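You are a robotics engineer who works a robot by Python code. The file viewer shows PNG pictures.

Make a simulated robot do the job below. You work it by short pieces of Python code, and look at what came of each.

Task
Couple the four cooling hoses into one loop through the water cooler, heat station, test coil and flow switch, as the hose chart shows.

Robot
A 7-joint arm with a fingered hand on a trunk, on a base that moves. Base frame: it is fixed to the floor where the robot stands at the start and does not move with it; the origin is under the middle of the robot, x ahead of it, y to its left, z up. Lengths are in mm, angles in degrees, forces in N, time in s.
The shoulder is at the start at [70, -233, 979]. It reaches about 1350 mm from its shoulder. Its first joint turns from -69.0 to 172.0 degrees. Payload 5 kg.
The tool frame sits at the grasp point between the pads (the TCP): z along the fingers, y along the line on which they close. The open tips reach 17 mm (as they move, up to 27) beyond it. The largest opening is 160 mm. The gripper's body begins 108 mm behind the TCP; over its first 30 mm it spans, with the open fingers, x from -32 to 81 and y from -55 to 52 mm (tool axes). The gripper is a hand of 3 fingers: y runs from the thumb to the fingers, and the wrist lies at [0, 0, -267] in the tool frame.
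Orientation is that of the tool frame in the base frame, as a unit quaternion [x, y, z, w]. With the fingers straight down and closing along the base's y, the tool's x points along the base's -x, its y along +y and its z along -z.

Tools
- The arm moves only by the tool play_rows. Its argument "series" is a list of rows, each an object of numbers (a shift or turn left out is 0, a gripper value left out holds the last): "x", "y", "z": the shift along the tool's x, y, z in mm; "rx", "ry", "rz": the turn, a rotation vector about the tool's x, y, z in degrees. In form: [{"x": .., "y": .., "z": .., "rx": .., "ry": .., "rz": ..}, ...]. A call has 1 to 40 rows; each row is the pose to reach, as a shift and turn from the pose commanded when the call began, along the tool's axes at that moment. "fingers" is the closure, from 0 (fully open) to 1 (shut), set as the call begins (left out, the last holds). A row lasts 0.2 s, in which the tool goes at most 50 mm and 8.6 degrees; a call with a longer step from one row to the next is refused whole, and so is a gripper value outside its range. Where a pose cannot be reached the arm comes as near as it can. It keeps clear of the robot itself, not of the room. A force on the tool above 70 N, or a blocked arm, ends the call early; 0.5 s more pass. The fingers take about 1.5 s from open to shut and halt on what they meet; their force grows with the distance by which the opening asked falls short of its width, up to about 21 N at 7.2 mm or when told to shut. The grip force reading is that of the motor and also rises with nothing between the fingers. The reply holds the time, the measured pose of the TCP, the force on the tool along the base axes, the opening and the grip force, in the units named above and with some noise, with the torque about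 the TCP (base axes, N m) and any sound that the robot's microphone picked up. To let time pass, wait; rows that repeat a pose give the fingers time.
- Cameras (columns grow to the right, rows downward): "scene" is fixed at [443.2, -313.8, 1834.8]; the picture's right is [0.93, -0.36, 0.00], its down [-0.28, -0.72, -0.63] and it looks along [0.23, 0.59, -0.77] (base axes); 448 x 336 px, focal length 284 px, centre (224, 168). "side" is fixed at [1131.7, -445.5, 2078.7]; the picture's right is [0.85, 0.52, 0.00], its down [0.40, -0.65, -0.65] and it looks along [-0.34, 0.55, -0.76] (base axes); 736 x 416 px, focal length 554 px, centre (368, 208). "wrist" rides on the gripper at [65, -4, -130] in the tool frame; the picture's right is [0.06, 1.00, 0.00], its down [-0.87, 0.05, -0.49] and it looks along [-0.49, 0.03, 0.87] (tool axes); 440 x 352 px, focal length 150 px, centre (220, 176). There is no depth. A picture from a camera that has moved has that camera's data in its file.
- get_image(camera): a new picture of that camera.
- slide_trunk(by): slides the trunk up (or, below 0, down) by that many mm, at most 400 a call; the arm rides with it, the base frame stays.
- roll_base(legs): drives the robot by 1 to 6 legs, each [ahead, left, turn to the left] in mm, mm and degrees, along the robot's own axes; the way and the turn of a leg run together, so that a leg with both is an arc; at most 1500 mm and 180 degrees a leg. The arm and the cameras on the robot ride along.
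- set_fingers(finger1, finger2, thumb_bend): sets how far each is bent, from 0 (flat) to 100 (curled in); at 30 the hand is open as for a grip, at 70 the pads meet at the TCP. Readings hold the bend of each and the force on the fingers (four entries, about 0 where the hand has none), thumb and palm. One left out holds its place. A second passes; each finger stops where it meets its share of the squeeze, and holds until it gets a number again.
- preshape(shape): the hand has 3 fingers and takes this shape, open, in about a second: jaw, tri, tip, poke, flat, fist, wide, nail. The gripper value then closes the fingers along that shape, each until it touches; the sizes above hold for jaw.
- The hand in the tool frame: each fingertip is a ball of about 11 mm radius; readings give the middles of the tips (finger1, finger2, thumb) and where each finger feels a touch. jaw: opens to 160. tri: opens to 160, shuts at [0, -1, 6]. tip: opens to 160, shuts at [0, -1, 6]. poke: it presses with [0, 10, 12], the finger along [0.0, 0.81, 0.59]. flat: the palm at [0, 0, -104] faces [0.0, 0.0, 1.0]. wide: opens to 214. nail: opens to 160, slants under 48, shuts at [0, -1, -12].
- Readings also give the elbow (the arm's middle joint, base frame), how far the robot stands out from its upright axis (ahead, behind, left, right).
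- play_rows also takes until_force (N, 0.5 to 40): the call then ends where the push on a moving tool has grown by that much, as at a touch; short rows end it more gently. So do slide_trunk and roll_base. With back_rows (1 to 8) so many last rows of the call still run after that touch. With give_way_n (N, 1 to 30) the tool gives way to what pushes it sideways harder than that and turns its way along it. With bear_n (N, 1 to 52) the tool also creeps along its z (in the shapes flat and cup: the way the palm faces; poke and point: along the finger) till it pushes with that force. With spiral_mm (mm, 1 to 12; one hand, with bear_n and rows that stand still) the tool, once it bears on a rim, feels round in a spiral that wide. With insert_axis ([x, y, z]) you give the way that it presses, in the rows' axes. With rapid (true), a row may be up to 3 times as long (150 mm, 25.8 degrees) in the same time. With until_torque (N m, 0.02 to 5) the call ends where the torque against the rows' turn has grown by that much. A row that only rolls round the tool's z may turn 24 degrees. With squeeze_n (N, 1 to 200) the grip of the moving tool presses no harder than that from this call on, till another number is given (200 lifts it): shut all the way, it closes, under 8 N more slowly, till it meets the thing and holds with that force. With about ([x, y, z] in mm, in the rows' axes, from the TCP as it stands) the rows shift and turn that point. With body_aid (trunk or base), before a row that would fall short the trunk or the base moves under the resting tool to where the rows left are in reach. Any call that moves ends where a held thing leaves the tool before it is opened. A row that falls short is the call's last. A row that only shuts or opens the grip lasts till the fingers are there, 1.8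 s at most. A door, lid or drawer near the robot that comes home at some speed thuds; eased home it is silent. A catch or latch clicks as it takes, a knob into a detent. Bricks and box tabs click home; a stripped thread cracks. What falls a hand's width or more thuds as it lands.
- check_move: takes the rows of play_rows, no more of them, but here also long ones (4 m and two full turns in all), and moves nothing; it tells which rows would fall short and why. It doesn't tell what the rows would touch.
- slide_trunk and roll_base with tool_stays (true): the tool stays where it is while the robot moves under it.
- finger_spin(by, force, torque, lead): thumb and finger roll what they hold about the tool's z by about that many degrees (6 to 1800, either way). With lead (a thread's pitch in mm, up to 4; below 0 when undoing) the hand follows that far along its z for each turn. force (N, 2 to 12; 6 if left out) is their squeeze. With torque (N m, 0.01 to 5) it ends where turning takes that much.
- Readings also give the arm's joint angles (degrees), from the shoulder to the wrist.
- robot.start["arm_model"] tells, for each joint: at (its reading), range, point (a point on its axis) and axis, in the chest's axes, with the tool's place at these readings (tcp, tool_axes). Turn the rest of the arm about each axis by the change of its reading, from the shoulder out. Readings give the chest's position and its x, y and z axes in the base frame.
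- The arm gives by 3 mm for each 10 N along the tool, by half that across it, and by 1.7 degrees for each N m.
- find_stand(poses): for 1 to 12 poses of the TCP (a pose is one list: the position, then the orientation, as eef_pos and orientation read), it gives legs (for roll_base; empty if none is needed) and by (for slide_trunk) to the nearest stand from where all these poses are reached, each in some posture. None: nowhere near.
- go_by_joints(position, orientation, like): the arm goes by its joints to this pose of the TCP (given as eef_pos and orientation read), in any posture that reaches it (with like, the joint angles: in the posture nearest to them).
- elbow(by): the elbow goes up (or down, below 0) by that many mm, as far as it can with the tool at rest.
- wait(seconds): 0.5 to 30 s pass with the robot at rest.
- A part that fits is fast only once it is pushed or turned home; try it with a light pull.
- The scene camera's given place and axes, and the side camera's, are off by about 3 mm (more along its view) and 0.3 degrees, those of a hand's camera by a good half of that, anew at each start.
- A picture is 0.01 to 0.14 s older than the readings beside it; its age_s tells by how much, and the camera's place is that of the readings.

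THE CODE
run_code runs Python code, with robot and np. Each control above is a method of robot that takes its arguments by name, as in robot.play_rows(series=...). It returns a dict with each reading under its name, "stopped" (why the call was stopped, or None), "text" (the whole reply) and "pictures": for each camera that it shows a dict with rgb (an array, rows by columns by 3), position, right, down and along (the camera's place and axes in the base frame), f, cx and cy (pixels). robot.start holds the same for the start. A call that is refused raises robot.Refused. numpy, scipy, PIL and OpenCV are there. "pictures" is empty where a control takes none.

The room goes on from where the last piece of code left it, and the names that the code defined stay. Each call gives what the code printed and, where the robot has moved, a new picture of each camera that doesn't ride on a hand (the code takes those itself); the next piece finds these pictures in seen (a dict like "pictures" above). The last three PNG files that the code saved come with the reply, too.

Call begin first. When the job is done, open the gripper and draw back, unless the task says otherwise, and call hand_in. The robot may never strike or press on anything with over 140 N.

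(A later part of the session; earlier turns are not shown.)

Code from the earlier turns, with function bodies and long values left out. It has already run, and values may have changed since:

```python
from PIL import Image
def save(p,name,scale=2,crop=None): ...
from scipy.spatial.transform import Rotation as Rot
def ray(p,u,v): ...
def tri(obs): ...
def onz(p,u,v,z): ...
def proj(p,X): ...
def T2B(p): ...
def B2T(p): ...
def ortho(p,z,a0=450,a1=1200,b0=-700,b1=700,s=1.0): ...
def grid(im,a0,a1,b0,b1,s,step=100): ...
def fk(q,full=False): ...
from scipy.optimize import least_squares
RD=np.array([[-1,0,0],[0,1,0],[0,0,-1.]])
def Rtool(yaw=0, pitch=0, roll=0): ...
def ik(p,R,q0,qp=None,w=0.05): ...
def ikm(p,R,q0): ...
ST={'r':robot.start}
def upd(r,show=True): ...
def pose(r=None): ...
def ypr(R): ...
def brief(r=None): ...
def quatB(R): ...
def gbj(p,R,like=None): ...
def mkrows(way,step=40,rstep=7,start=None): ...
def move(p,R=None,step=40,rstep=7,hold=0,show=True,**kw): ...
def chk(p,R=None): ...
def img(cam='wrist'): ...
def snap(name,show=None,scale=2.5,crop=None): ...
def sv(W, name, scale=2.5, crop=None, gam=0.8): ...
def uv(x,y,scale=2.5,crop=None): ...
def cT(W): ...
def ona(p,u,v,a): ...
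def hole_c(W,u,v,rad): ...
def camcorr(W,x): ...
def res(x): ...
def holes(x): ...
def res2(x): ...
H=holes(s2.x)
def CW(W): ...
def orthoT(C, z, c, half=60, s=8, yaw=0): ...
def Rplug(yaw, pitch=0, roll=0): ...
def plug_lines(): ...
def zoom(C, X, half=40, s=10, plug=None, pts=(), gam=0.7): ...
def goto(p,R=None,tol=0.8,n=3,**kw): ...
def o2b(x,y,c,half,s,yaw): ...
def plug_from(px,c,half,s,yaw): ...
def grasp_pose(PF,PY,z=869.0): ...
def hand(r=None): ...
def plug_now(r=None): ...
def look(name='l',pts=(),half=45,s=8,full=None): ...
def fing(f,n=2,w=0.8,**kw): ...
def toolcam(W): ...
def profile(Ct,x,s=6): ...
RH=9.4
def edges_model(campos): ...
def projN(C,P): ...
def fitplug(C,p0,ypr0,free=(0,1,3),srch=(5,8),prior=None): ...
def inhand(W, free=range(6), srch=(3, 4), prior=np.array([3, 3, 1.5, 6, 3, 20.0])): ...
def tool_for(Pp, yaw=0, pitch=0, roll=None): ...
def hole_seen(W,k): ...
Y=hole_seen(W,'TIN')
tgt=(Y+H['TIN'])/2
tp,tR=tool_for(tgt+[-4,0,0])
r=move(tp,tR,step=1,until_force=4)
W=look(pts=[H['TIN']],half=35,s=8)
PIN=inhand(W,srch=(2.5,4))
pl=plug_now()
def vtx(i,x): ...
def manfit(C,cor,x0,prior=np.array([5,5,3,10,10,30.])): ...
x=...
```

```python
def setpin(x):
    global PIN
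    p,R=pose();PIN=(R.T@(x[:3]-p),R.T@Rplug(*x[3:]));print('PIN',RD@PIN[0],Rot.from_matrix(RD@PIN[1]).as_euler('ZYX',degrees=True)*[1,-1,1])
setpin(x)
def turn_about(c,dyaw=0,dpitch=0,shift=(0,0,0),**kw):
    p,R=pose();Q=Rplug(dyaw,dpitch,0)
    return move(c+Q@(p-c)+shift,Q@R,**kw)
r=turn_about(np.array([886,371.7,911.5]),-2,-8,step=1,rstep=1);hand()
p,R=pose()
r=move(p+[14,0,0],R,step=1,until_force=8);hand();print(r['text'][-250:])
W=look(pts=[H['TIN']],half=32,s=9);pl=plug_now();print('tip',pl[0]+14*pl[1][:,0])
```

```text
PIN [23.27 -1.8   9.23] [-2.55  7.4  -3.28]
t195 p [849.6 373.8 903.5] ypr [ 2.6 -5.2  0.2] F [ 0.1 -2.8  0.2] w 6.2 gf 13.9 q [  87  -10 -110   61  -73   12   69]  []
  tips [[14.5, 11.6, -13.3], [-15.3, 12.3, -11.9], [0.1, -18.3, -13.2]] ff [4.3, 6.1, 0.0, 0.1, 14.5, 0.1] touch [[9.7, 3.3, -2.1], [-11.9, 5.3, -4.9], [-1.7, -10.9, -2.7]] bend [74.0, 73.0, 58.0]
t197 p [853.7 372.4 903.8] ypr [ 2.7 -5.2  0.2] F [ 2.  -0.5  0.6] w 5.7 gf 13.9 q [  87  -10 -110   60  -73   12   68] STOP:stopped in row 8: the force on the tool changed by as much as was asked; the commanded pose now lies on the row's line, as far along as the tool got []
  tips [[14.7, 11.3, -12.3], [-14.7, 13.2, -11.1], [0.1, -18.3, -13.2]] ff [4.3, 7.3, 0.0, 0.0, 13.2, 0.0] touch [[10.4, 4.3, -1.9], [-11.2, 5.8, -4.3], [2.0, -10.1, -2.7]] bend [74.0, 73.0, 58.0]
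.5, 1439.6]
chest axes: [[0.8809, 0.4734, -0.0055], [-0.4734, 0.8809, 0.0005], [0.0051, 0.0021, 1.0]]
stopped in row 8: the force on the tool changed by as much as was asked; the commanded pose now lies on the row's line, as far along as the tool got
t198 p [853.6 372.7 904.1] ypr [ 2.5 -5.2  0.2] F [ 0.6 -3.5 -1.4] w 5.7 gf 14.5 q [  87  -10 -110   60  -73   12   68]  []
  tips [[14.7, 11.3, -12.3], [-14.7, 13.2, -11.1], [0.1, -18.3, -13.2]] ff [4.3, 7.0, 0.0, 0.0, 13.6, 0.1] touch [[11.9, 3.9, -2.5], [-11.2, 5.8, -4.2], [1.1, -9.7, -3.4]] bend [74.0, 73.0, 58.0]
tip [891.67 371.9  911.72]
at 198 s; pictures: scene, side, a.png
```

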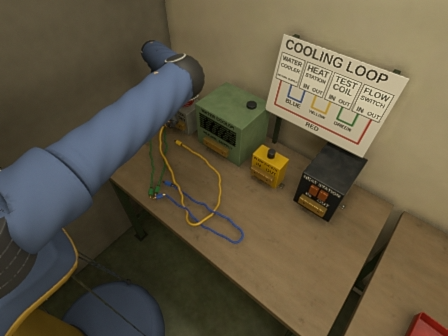

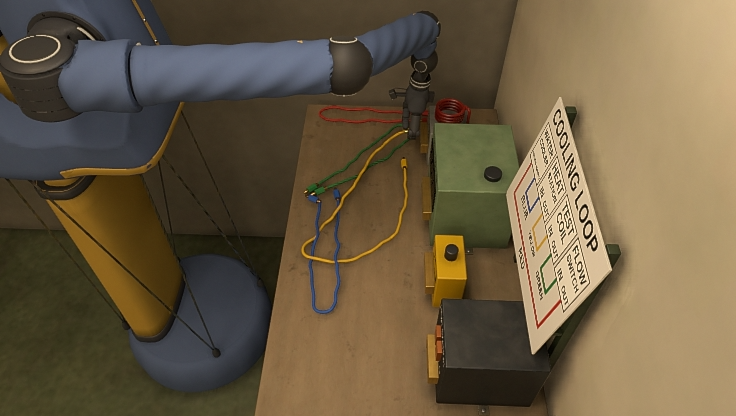

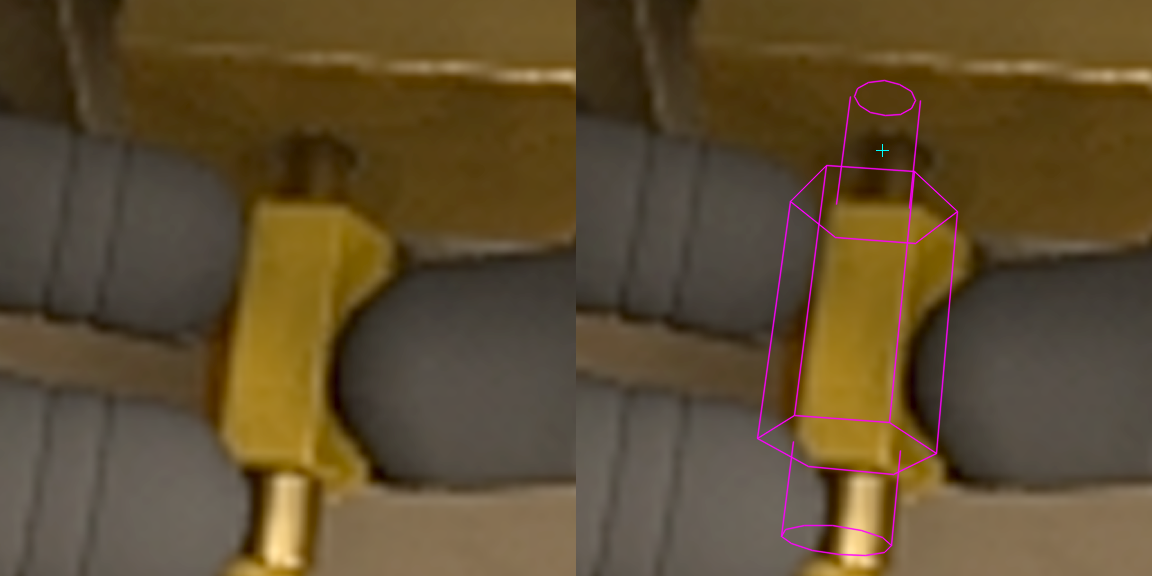

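```python
x=manfit(CW(W),[(vtx(1,0),(256,202)),(vtx(2,0),(347,204)),(vtx(3,0),(397,245)),(vtx(2,-28),(316,470)),(vtx(3,-28),(372,482)),(np.array([-38,0,5.5]),(284,570))],np.array([873,371,908,0,10,-5.]),np.array([5,5,5,10,15,30.]))
setpin(x)
Image.fromarray(zoom(CW(W),x[:3]-Rplug(*x[3:])[:,0]*15,38,8,(x[:3],Rplug(*x[3:])),[H['TIN']],gam=0.55)).save('a.png')
save(seen['side'],'b.png',10,(370,105,440,160))
print(ST['r']['text'])
```

```text
[876.19 370.27 907.78   0.87   8.94  -7.44] sd [0.82 0.34 1.27 0.54 2.52 2.44] res [-0.2 -0.4  0.2 -0.4  0.3  0.8 -1.   0.2 -0.5 -0.5  1.2  0.2] tip [890.02 370.48 909.95]
PIN [22.03 -3.39  5.71] [-1.63 14.14 -7.45]
clock: 197.9
eef_pos: [565.9, 739.8, 904.1]
orientation: [-0.271, 0.961, -0.011, -0.044]
ft_force: [2.2, -2.8, -1.4]
mean force: [1.77, -1.49, -0.34]
moment: [-0.01, 0.07, 0.03]
gripper_width: 5.7
gripper_force: 14.5
shape: nail
bend: [74.0, 73.0, 58.0]
finger forces: [4.3, 7.0, 0.0, 0.0, 13.6, 0.1]
fingertips: [[14.7, 11.3, -12.3], [-14.7, 13.2, -11.1], [0.1, -18.3, -13.2]]
touch: [[11.9, 3.9, -2.5], [-11.2, 5.8, -4.2], [1.1, -9.7, -3.4]]
joint angles: [87.1, -9.9, -110.4, 60.1, -72.9, 11.8, 68.0]
elbow: [583.0, 344.2, 1400.1]
trunk travel left (down, up): [-830.0, 110.0]
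robot x, y, heading: [-5.9, 145.0, 28.0]
stands out: [868.0, 280.0, 334.0, 314.0]
chest position: [-0.3, 147.4, 1439.5]
chest axes: [[0.8809, 0.4733, -0.0055], [-0.4733, 0.8809, 0.0007], [0.0052, 0.002, 1.0]]
at 198 s; pictures: a.png, b.png
```

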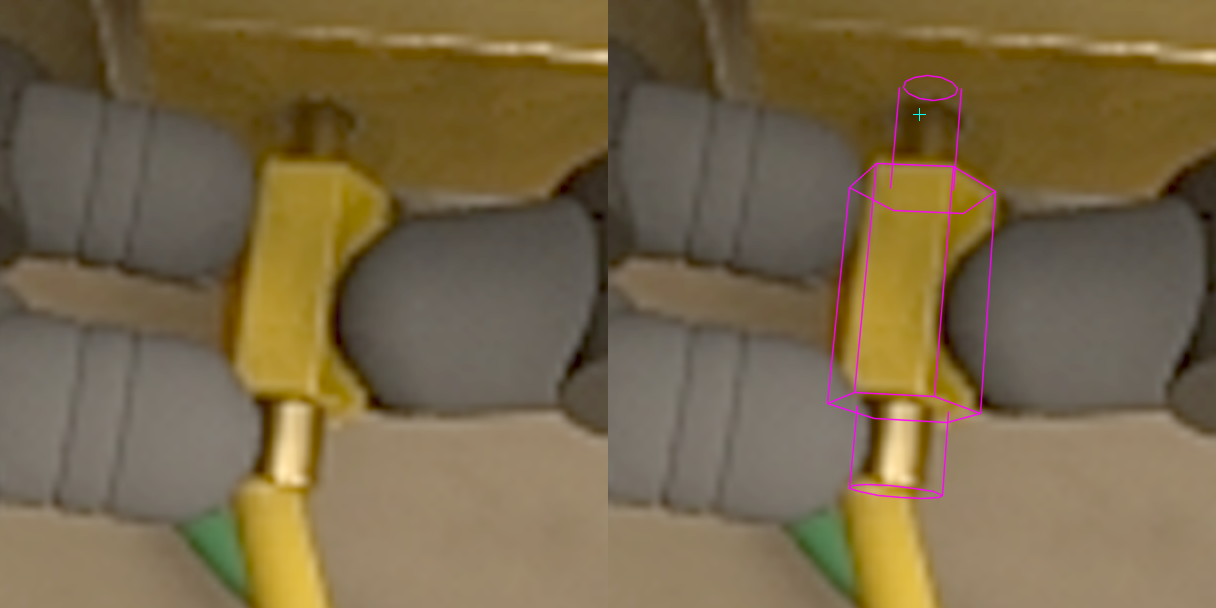

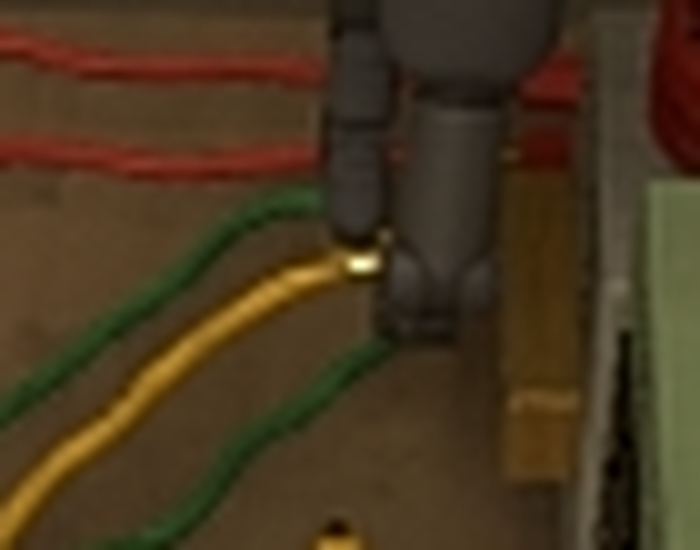

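```python
r=fing(0.935,n=2,w=0.5);brief();hand()
W=snap('l');brief();hand()
Image.fromarray(zoom(CW(W),x[:3]-Rplug(*x[3:])[:,0]*15,38,8,(x[:3],Rplug(*x[3:])),[H['TIN']],gam=0.55)).save('a.png')
```

```text
t199 p [853.2 372.4 903.9] ypr [ 2.6 -5.2  0.3] F [-0.7 -1.4  0.3] w 10.8 gf 0.0 q [  87  -10 -110   60  -73   12   68]  []
  tips [[15.4, 13.9, -11.4], [-14.5, 14.8, -10.6], [-0.2, -21.4, -12.8]] ff [0.0, 0.0, 0.0, 0.0, 1.7, 0.0] touch [None, None, [5.2, -12.8, -2.6]] bend [73.0, 72.0, 56.0]
t200 p [853.2 372.3 903.8] ypr [ 2.6 -5.2  0.3] F [-1.2 -0.8 -0.2] w 10.8 gf 0.0 q [  87  -10 -110   60  -73   12   68]  []
  tips [[15.4, 13.9, -11.4], [-14.5, 14.8, -10.6], [-0.2, -21.4, -12.8]] ff [0.0, 0.1, 0.0, 0.0, 2.0, 0.0] touch [None, None, [4.8, -13.3, -2.2]] bend [73.0, 72.0, 56.0]
at 200 s; pictures: scene, side, a.png
```

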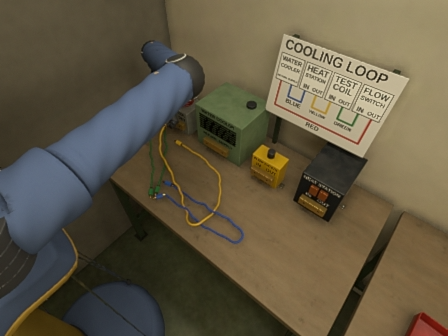

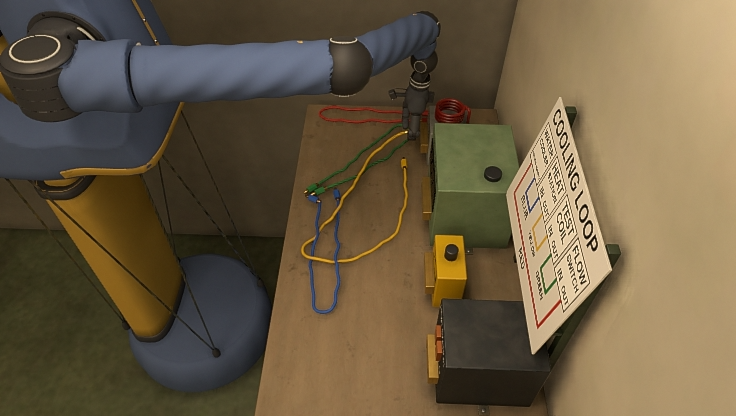

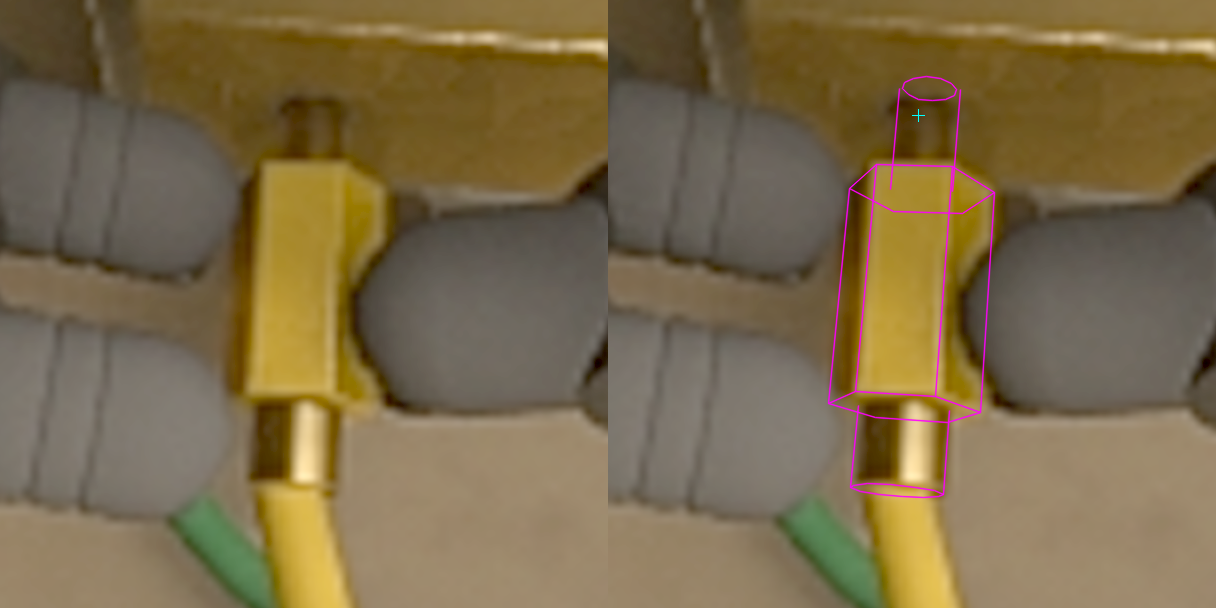

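```python
r=fing(0.89,n=2,w=0.5);brief();hand()
# new grip: plug axis at tool height 12, front 25 ahead
xp=x.copy();xp[3]+=2
PIN=(RD@np.array([25.,-4.3,12.]),RD@Rplug(-6,0,0))
tp,tR=tool_for(xp[:3],xp[3],xp[4]);print(tp,ypr(tR))
r=move(tp,tR,step=1,rstep=1.2,until_force=4);hand()
W=look(pts=[H['TIN']],half=38,s=8)
```

```text
t202 p [853.3 372.8 903.9] ypr [ 2.6 -5.2  0.3] F [-0.5 -0.2 -0.1] w 17.7 gf 0.1 q [  87  -10 -110   60  -73   12   68]  []
  tips [[14.8, 19.9, -11.4], [-14.8, 19.8, -11.5], [0.6, -22.7, -12.5]] ff [0.0, 0.0, 0.1, 0.1, 0.1, 0.0] touch None bend [71.0, 71.0, 56.0]
[853.   370.78 891.99] [ 8.8   8.89 -0.93]
t205 p [851.3 371.  891.9] ypr [ 8.7  8.4 -1.2] F [-0.7  0.5 -0.9] w 17.4 gf 0.1 q [  88   -7 -113   73  -66   -4   72]  []
  tips [[14.8, 19.9, -11.4], [-14.8, 19.8, -11.5], [0.0, -20.7, -12.8]] ff [0.0, 0.0, 0.0, 0.1, 0.1, 0.0] touch None bend [71.0, 71.0, 57.0]
t206 p [851.3 371.  891.8] ypr [ 8.7  8.5 -1.1] F [0.9 0.1 0. ] w 17.4 gf 0.0 q [  88   -7 -112   73  -66   -4   72]  []
  tips [[14.8, 19.9, -11.4], [-14.8, 19.8, -11.5], [0.0, -20.7, -12.8]] ff [0.0, 0.0, 0.0, 0.1, 0.1, 0.0] touch None bend [71.0, 71.0, 57.0]
at 206 s; pictures: scene, side, a.png
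```

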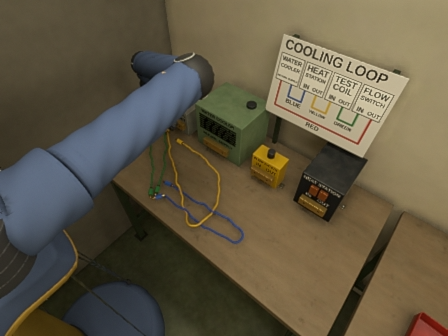

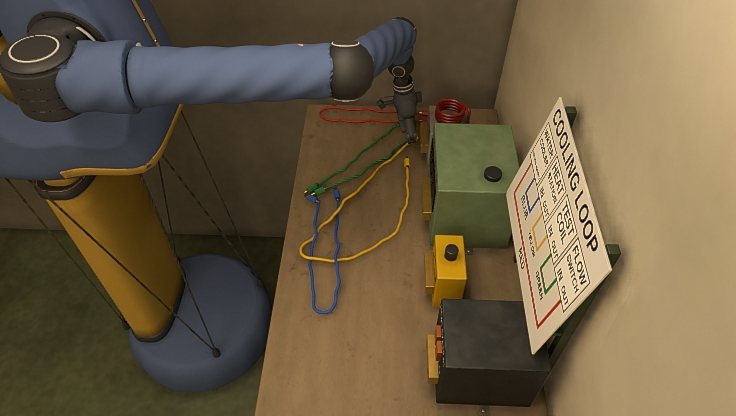

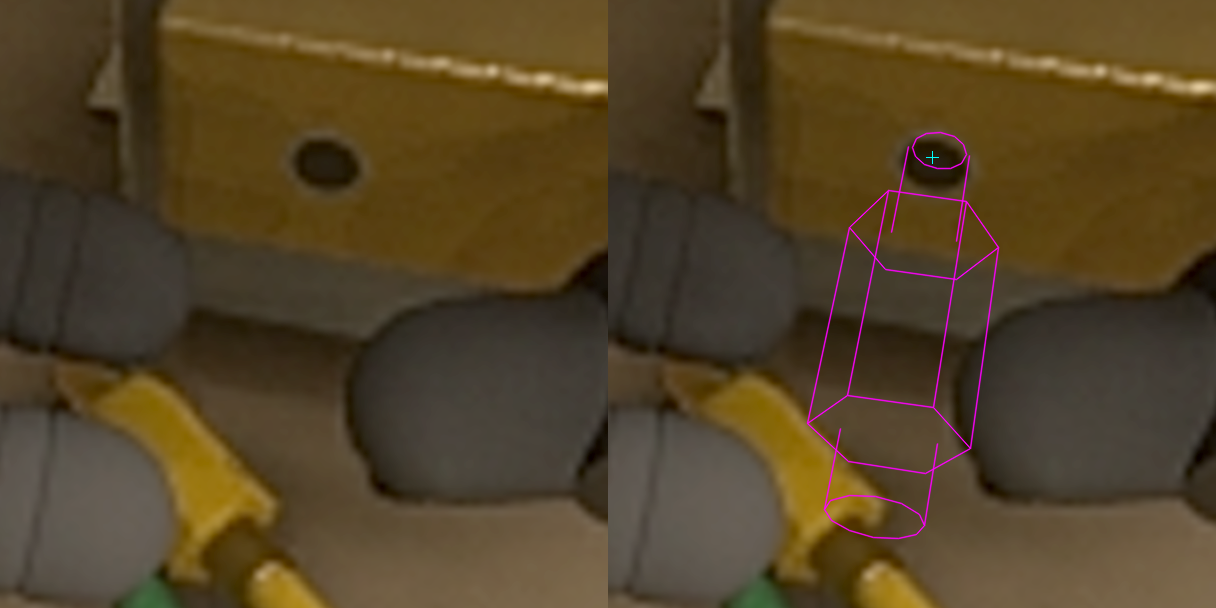

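```python
r=move([800,370,930],Rtool(30,5),step=15)
r=move([810,380,930],Rtool(50,0),step=15)
W=snap('l','a.png',2)
p0,R0=pose()
for d in [(0,1,0),(0,1,0),(0,1,0),(0,-1,0),(0,-1,0),(0,-1,0),(0,0,1),(0,0,1),(0,0,-1),(0,0,-1),(0,0,0),(0,0,0),(5,0,0),(-5,0,0)]:
    dd=R0.T@np.array(d,float)
    r=upd(robot.play_rows(series=[dict(x=dd[0],y=dd[1],z=dd[2])]),False);a=pose()[0]-p0
    r=upd(robot.wait(seconds=0.5),False);print(d,a,pose()[0]-p0,ypr(pose()[1]),r['chest position'])
```

```text
t207 p [800.6 369.7 931. ] ypr [29.9  5.2 -0.1] F [-0.2  0.2  0. ] w 17.4 gf 0.1 q [  93   -4 -113   83  -65    2   57]  []
t208 p [811. 381. 929.] ypr [50.3 -0.1  0.1] F [ 0.8 -0.3 -0.7] w 17.4 gf 0.0 q [  95   -9 -116   76  -65   11   34]  []
(0, 1, 0) [-0.27  0.95  0.8 ] [-0.27  0.95  0.8 ] [50.29  0.07  0.09] [-1.5, 146.4, 1430.0]
(0, 1, 0) [-0.24  0.59  0.1 ] [-0.24  0.59  0.3 ] [50.29  0.07  0.09] [-1.5, 146.4, 1430.0]
(0, 1, 0) [-0.18  1.13 -1.7 ] [-0.18  1.13 -1.6 ] [50.29  0.07  0.09] [-1.5, 146.4, 1430.0]
(0, -1, 0) [-0.91  1.65 -0.8 ] [-0.96  1.56 -0.8 ] [50.29  0.07  0.09] [-1.5, 146.4, 1430.0]
(0, -1, 0) [ 1.22 -0.68 -1.2 ] [ 1.14 -0.63 -1.3 ] [50.29  0.07  0.09] [-1.5, 146.4, 1430.0]
(0, -1, 0) [ 0.24 -0.59 -0.7 ] [ 0.24 -0.59 -0.7 ] [50.29  0.07  0.09] [-1.5, 146.4, 1430.0]
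(0, 0, 1) [0.54 0.16 1.6 ] [ 0.35 -0.19  1.3 ] [50.29  0.07  0.09] [-1.5, 146.4, 1430.0]
(0, 0, 1) [-0.35 -0.84  1.7 ] [-0.31 -0.97  1.7 ] [50.29  0.07  0.09] [-1.5, 146.4, 1430.0]
(0, 0, -1) [ 0.11 -0.63  1.6 ] [ 0.07 -0.5   1.5 ] [50.29  0.07  0.09] [-1.5, 146.4, 1430.0]
(0, 0, -1) [ 0.27 -0.95  0.9 ] [ 0.27 -0.95  1.  ] [50.29  0.07  0.09] [-1.5, 146.4, 1430.0]
(0, 0, 0) [ 0.36 -1.    1.  ] [ 0.36 -1.    1.  ] [50.29  0.07  0.09] [-1.5, 146.4, 1430.0]
(0, 0, 0) [ 0.36 -1.    1.  ] [ 0.27 -0.95  1.  ] [50.29  0.07  0.09] [-1.5, 146.4, 1430.0]
(5, 0, 0) [4.49 0.26 1.7 ] [4.94 0.46 1.5 ] [50.29  0.07  0.09] [-1.5, 146.4, 1430.0]
(-5, 0, 0) [ 1.36 -1.67  0.4 ] [ 1.54 -1.77  0.3 ] [50.13  0.06  0.25] [-1.5, 146.4, 1430.0]
at 223 s; pictures: scene, side, a.png
```

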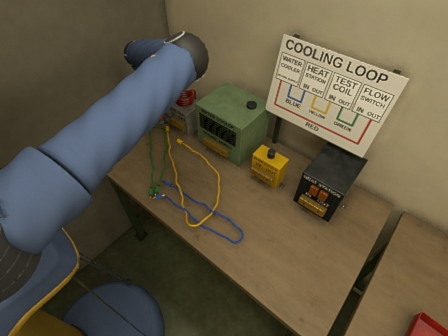

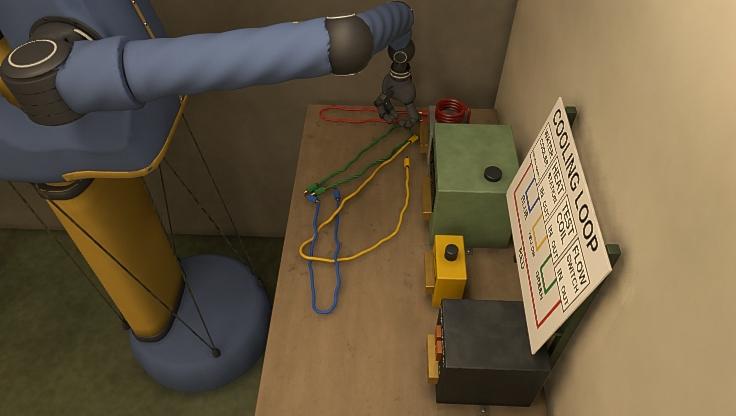

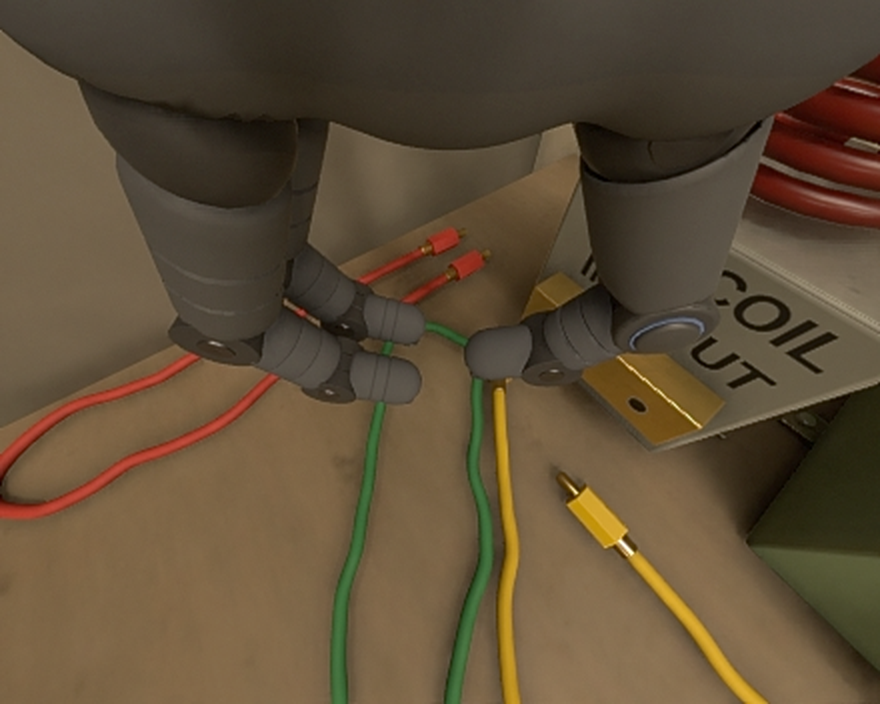

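```python
# track the commanded pose, so that reading noise does not pile up in small moves
CMD={'p':None,'R':None,'n':0}
def cmdpose():
    return (CMD['p'],CMD['R']) if CMD['p'] is not None else pose()
def resync(): CMD.update(p=None,R=None,n=0)
def move(p,R=None,step=40,rstep=7,hold=0,show=True,**kw):
    p=np.array(p,float);p0,R0=cmdpose();R=R0 if R is None else R
    rows=mkrows([(p,R)],step,rstep,start=(p0,R0))
    if len(rows)+hold>40:
        Rm=Rot.from_rotvec(Rot.from_matrix(R@R0.T).as_rotvec()/2).as_matrix()@R0
        r=move((p0+p)/2,Rm,step,rstep,0,False,**kw)
        if r['stopped']: brief(r);return r
        return move(p,R,step,rstep,hold,show,**kw)
    r=upd(robot.play_rows(series=rows+[rows[-1]]*hold,**kw),show)
    pm,Rm=pose();F=np.linalg.norm(r['ft_force'])
    if r['stopped'] or 'bear_n' in kw or 'give_way_n' in kw or np.linalg.norm(pm-p)>5: resync()
    else:
        n=0 if CMD['p'] is None else (1 if np.linalg.norm(p-p0)>60 else CMD['n'])
        g=0 if F>3.5 else 1/(min(n,4)+1.5)
        CMD.update(p=p+g*(pm-p),R=Rot.from_rotvec(g*Rot.from_matrix(Rm@R.T).as_rotvec()).as_matrix()@R,n=n+1)
    return r
def goto(p,R=None,**kw):
    r=move(p,R,show=False,**kw)
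    if not r['stopped'] and np.linalg.norm(cmdpose()[0]-p)>0.4: r=move(p,R,show=False)
    brief(r);return r
def overview(name='a.png',s=0.9):
    D=img('side');S=img('scene')
    a=grid(ortho(D,848,470,960,-640,620,s),470,960,-640,620,s);b=grid(ortho(S,848,470,960,-640,620,s),470,960,-640,620,s)
    Image.fromarray(np.vstack([a,b])).save(name)
def wortho(W,a0,a1,b0,b1,s=2.0,name='b.png',z=856):
    Image.fromarray(grid((255*(ortho(W,z,a0,a1,b0,b1,s)/255.)**0.8).astype(np.uint8),a0,a1,b0,b1,s,50)).save(name)
r=move([740,250,1040],Rtool(50,0))
r=fing(0.0)
W=snap('o');wortho(W,480,940,-250,560,1.5)
overview()
```

```text
t225 p [ 733.6  249.8 1037.2] ypr [50.3 -0.  -0.4] F [ 0.7 -0.  -0.1] w 17.4 gf 0.0 q [ 104    7 -111  103  -68    9   44]  []
at 229 s; pictures: scene, side, b.png, a.png
```

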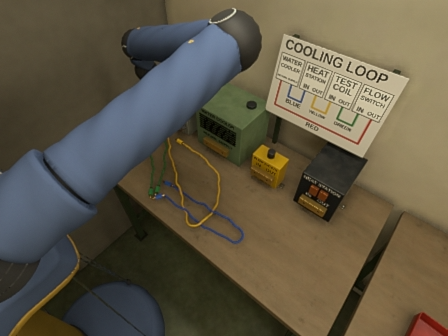

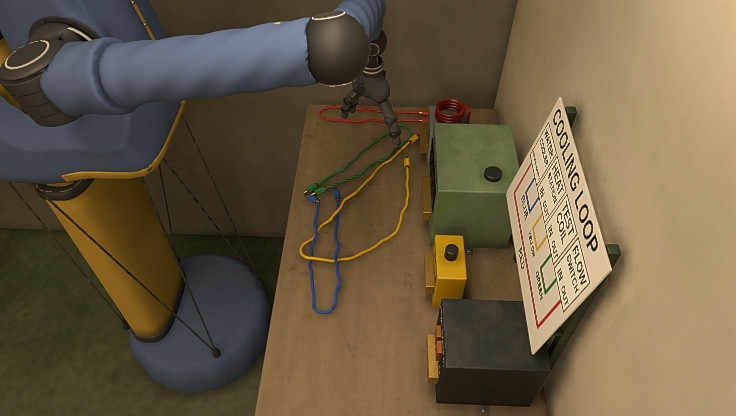

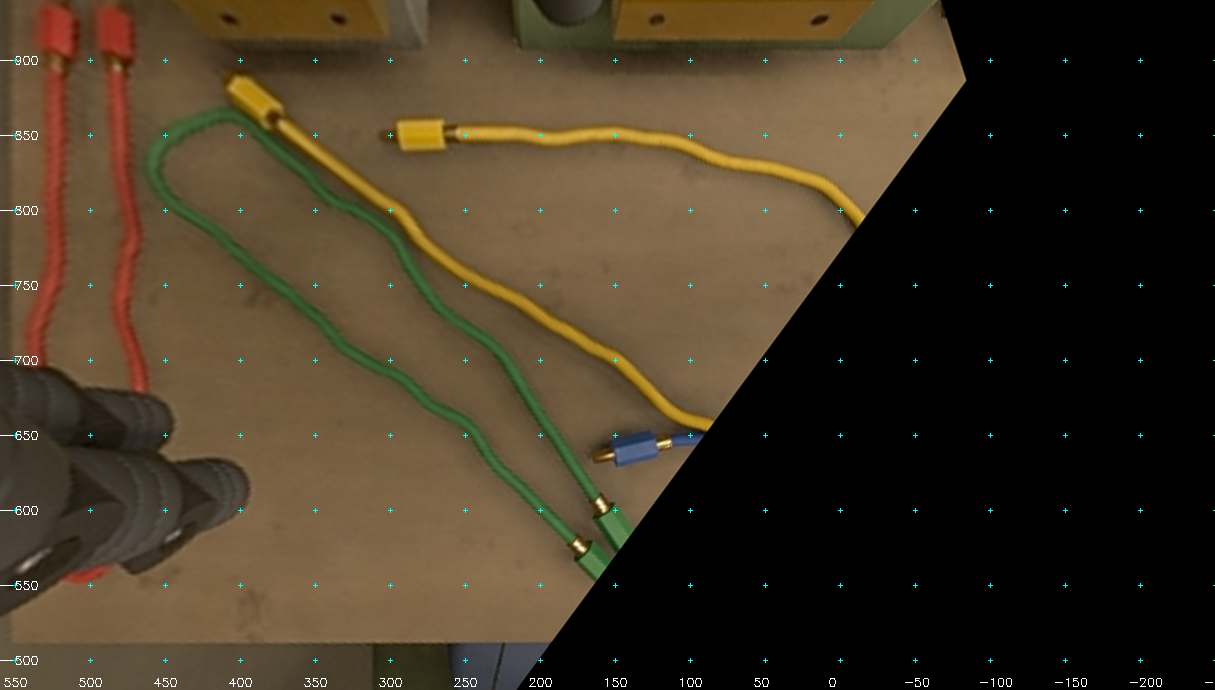

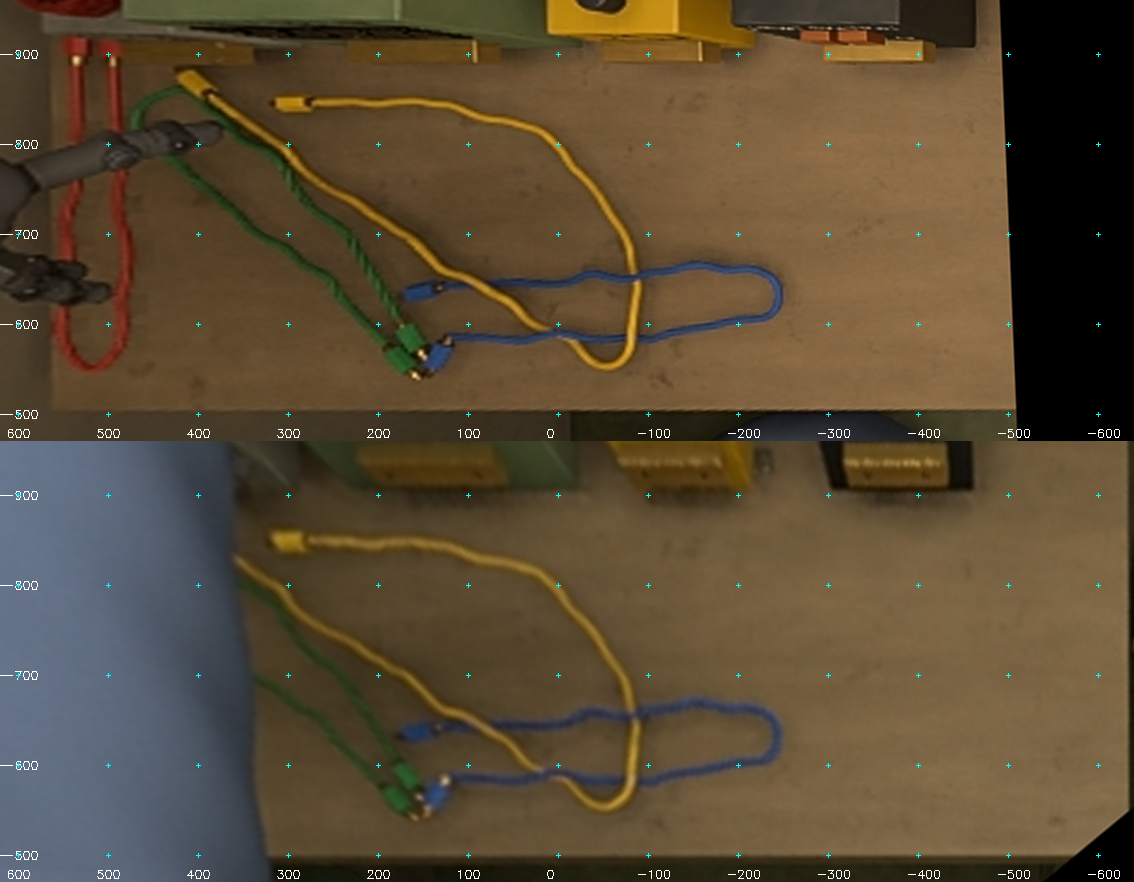

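```python
r=fing(0.80)
r=move([760,-30,960],Rtool(35,0));r=goto([770,-20,900],Rtool(35,0))
W=snap('o');wortho(W,660,880,-140,80,3,'a.png',855)
```

```text
t234 p [760.8 -29.7 959.5] ypr [35.   0.2  0.3] F [ 0.1 -0.  -0.4] w 33.4 gf 0.0 q [ 101   32 -120  110  -64    1   40]  []
t237 p [769.5 -21.1 902.3] ypr [35.   0.   0.3] F [-0.3 -1.2 -0.4] w 33.4 gf 0.1 q [  97   30 -122  106  -61   -2   38]  []
at 237 s; pictures: scene, side, a.png
```

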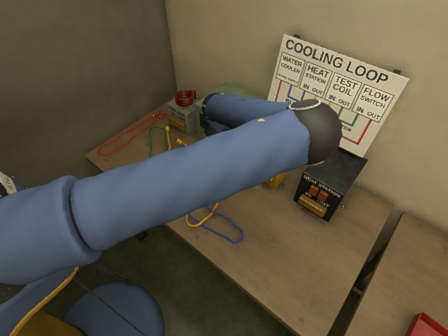

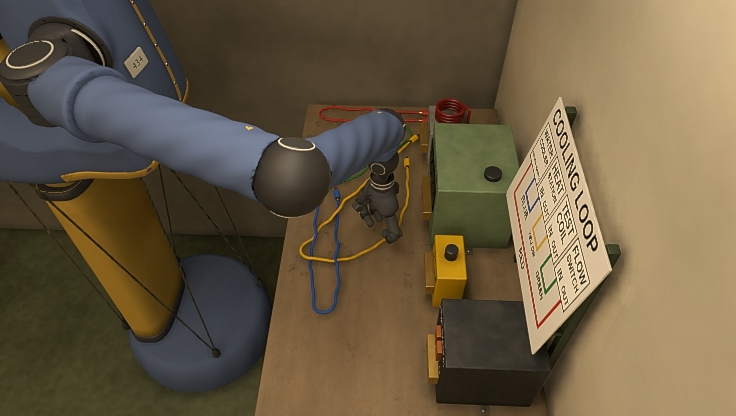

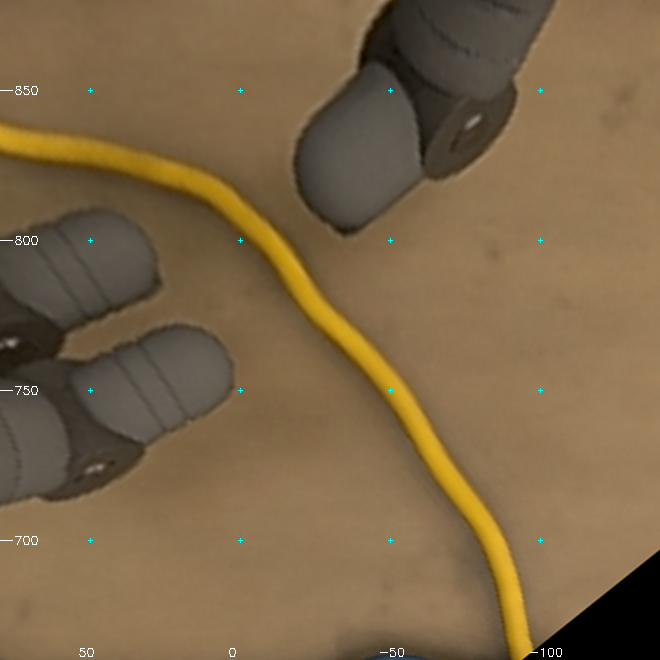

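```python
def land(p,R,f=3,z0=868):
    p=np.array(p,float)
    goto([p[0],p[1],z0],R,step=12)
    r=move([p[0],p[1],843],R,step=1.5,until_force=f);hand();return r
r=land([760,-42,0],Rtool(38,0,3))
r=upd(robot.play_rows(series=[{}]*3,bear_n=4));resync();hand()
r=upd(robot.play_rows(series=[{}]*6,fingers=1.0,squeeze_n=6,bear_n=3));resync();hand()
p,R=pose()
r=move(p+[0,0,4],R,step=2);hand()
r=move(p+[-5,-60,4],R,step=8);hand()
W=snap('o');sv(W,'a.png',3,(120,120,320,280))
```

```text
t239 p [759.6 -41.  867.8] ypr [38.  -0.1  3.1] F [0.4 0.  0.4] w 33.4 gf 0.0 q [  94   33 -122  105  -59   -1   31]  []
t242 p [759.2 -41.4 849.2] ypr [38.  -0.2  3. ] F [ 0.3 -0.3  1.4] w 33.2 gf 0.0 q [  93   32 -123  103  -57   -2   31] STOP:stopped in row 16: the force on the tool changed by as much as was asked; the commanded pose now lies on the row's line, as far along as the tool got []
  tips [[15.3, 27.1, -12.1], [-14.1, 27.4, -11.9], [0.0, -28.0, -13.4]] ff [0.0, 0.0, 0.0, 0.0, 1.5, 0.1] touch [None, None, [0.0, -29.5, -2.2]] bend [67.0, 67.0, 53.0]
t243 p [758.7 -40.3 849.2] ypr [38.1 -0.2  2.9] F [ 0.4 -1.7  4.5] w 32.6 gf 0.2 q [  93   32 -123  104  -57   -2   31]  []
  tips [[15.3, 27.1, -12.1], [-14.1, 27.4, -11.9], [0.0, -28.0, -13.4]] ff [0.0, 0.0, 0.1, 0.0, 4.3, 0.0] touch [None, None, [0.0, -28.0, -1.1]] bend [67.0, 67.0, 53.0]
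t246 p [759.3 -40.2 849.4] ypr [38.1 -0.2  3. ] F [ 1.  -0.4  2.5] w 0.0 gf 6.1 q [  93   32 -123  103  -57   -2   30]  []
  tips [[15.5, 8.0, -11.1], [-15.0, 9.8, -9.5], [0.8, -15.2, -13.4]] ff [0.0, 0.1, 0.0, 0.0, 0.4, 0.0] touch [None, None, [0.3, -16.3, -1.5]] bend [75.0, 74.0, 60.0]
t247 p [759.4 -40.8 853. ] ypr [38.1 -0.1  3.1] F [ 0.8  1.5 -0.2] w 0.0 gf 6.0 q [  93   32 -123  104  -58   -2   31]  []
  tips [[15.5, 8.0, -11.1], [-15.0, 9.8, -9.5], [-0.1, -15.4, -11.9]] ff [0.0, 0.0, 0.0, 0.0, 0.0, 0.0] touch None bend [75.0, 74.0, 60.0]
t249 p [ 753.9 -100.1  853.9] ypr [38.  -0.1  3.1] F [ 0.3  0.3 -0.2] w 0.0 gf 6.2 q [  96   37 -125  106  -57   -1   27]  []
  tips [[14.5, 7.4, -9.8], [-15.0, 9.1, -9.6], [-0.1, -15.4, -11.9]] ff [0.1, 0.1, 0.0, 0.0, 0.0, 0.1] touch None bend [75.0, 74.0, 60.0]
at 249 s; pictures: scene, side, a.png
```

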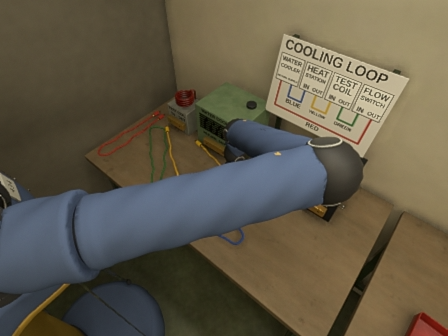

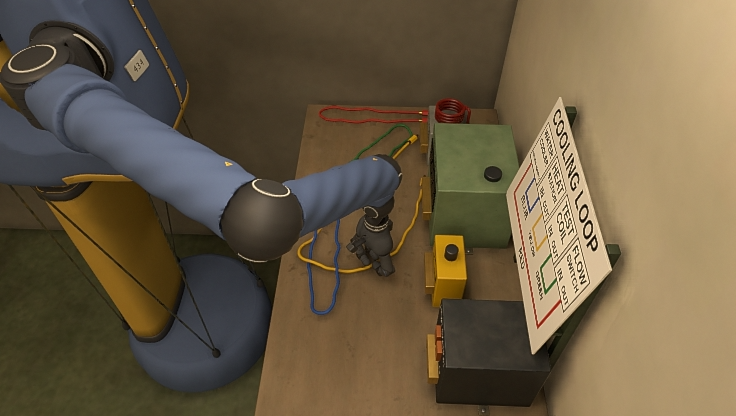

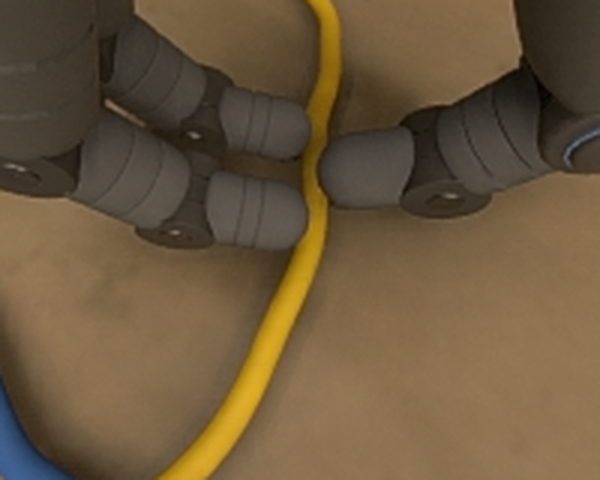

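```python
p,R=cmdpose()
r=move([700,-260,854],Rtool(50,0,0),step=10,rstep=2);hand()
W=snap('o');sv(W,'b.png',1.5)
overview()
```

```text
t253 p [ 698.7 -260.7  853.1] ypr [49.9  0.1 -0.1] F [0.  1.3 0.2] w 0.0 gf 6.1 q [  99   53 -130  111  -57   -7    4]  []
  tips [[14.9, 9.6, -10.2], [-15.0, 9.1, -9.6], [-0.1, -15.4, -11.9]] ff [0.0, 0.1, 0.1, 0.0, 0.0, 0.0] touch None bend [74.0, 74.0, 60.0]
at 254 s; pictures: scene, side, b.png, a.png
```

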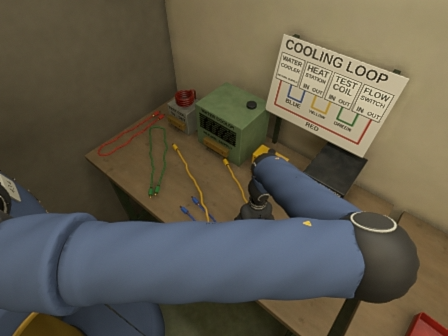

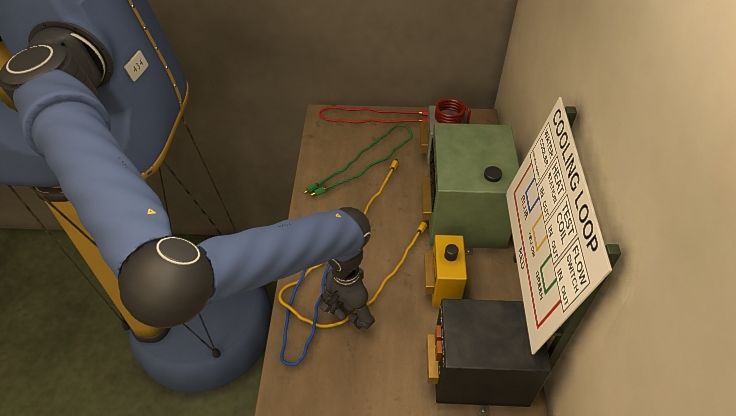

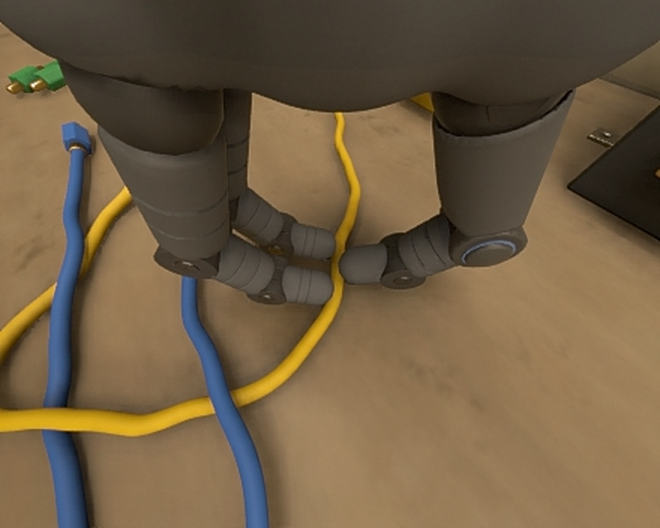

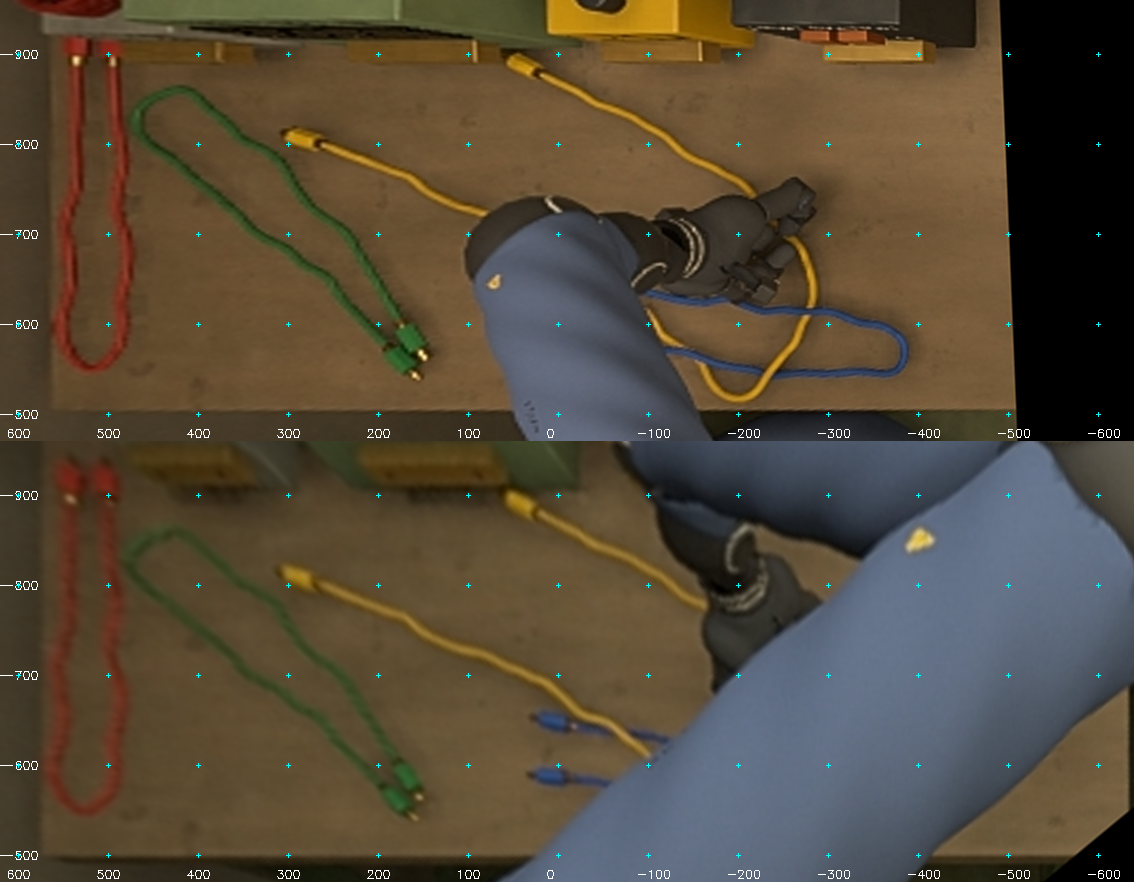

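```python
r=move([700,-440,854],Rtool(80,0,0),step=10,rstep=2)
r=fing(0.8)
r=move([700,-440,960],Rtool(80,0,0))
r=move([700,-50,1050],Rtool(70,0,0))
r=fing(0.0)
W=snap('o');wortho(W,480,940,-250,400,1.5)
overview()
```

```text
t258 p [ 699.  -438.9  855.2] ypr [79.7  0.1 -0.1] F [ 0.8 -0.2 -0.8] w 0.0 gf 5.9 q [ 102   65 -134  102  -57   -2  -46]  []
t261 p [ 701.2 -437.5  957.9] ypr [79.8 -0.1 -0.1] F [ 0.   0.1 -0.3] w 32.3 gf 0.0 q [ 110   69 -130  106  -68    1  -45]  []
t264 p [ 700.3  -50.3 1051.5] ypr [70.1 -0.6 -0. ] F [ 0.6  0.5 -0.3] w 32.3 gf 0.0 q [ 108   38 -115  122  -72    5   10]  []
at 267 s; pictures: scene, side, b.png, a.png
```

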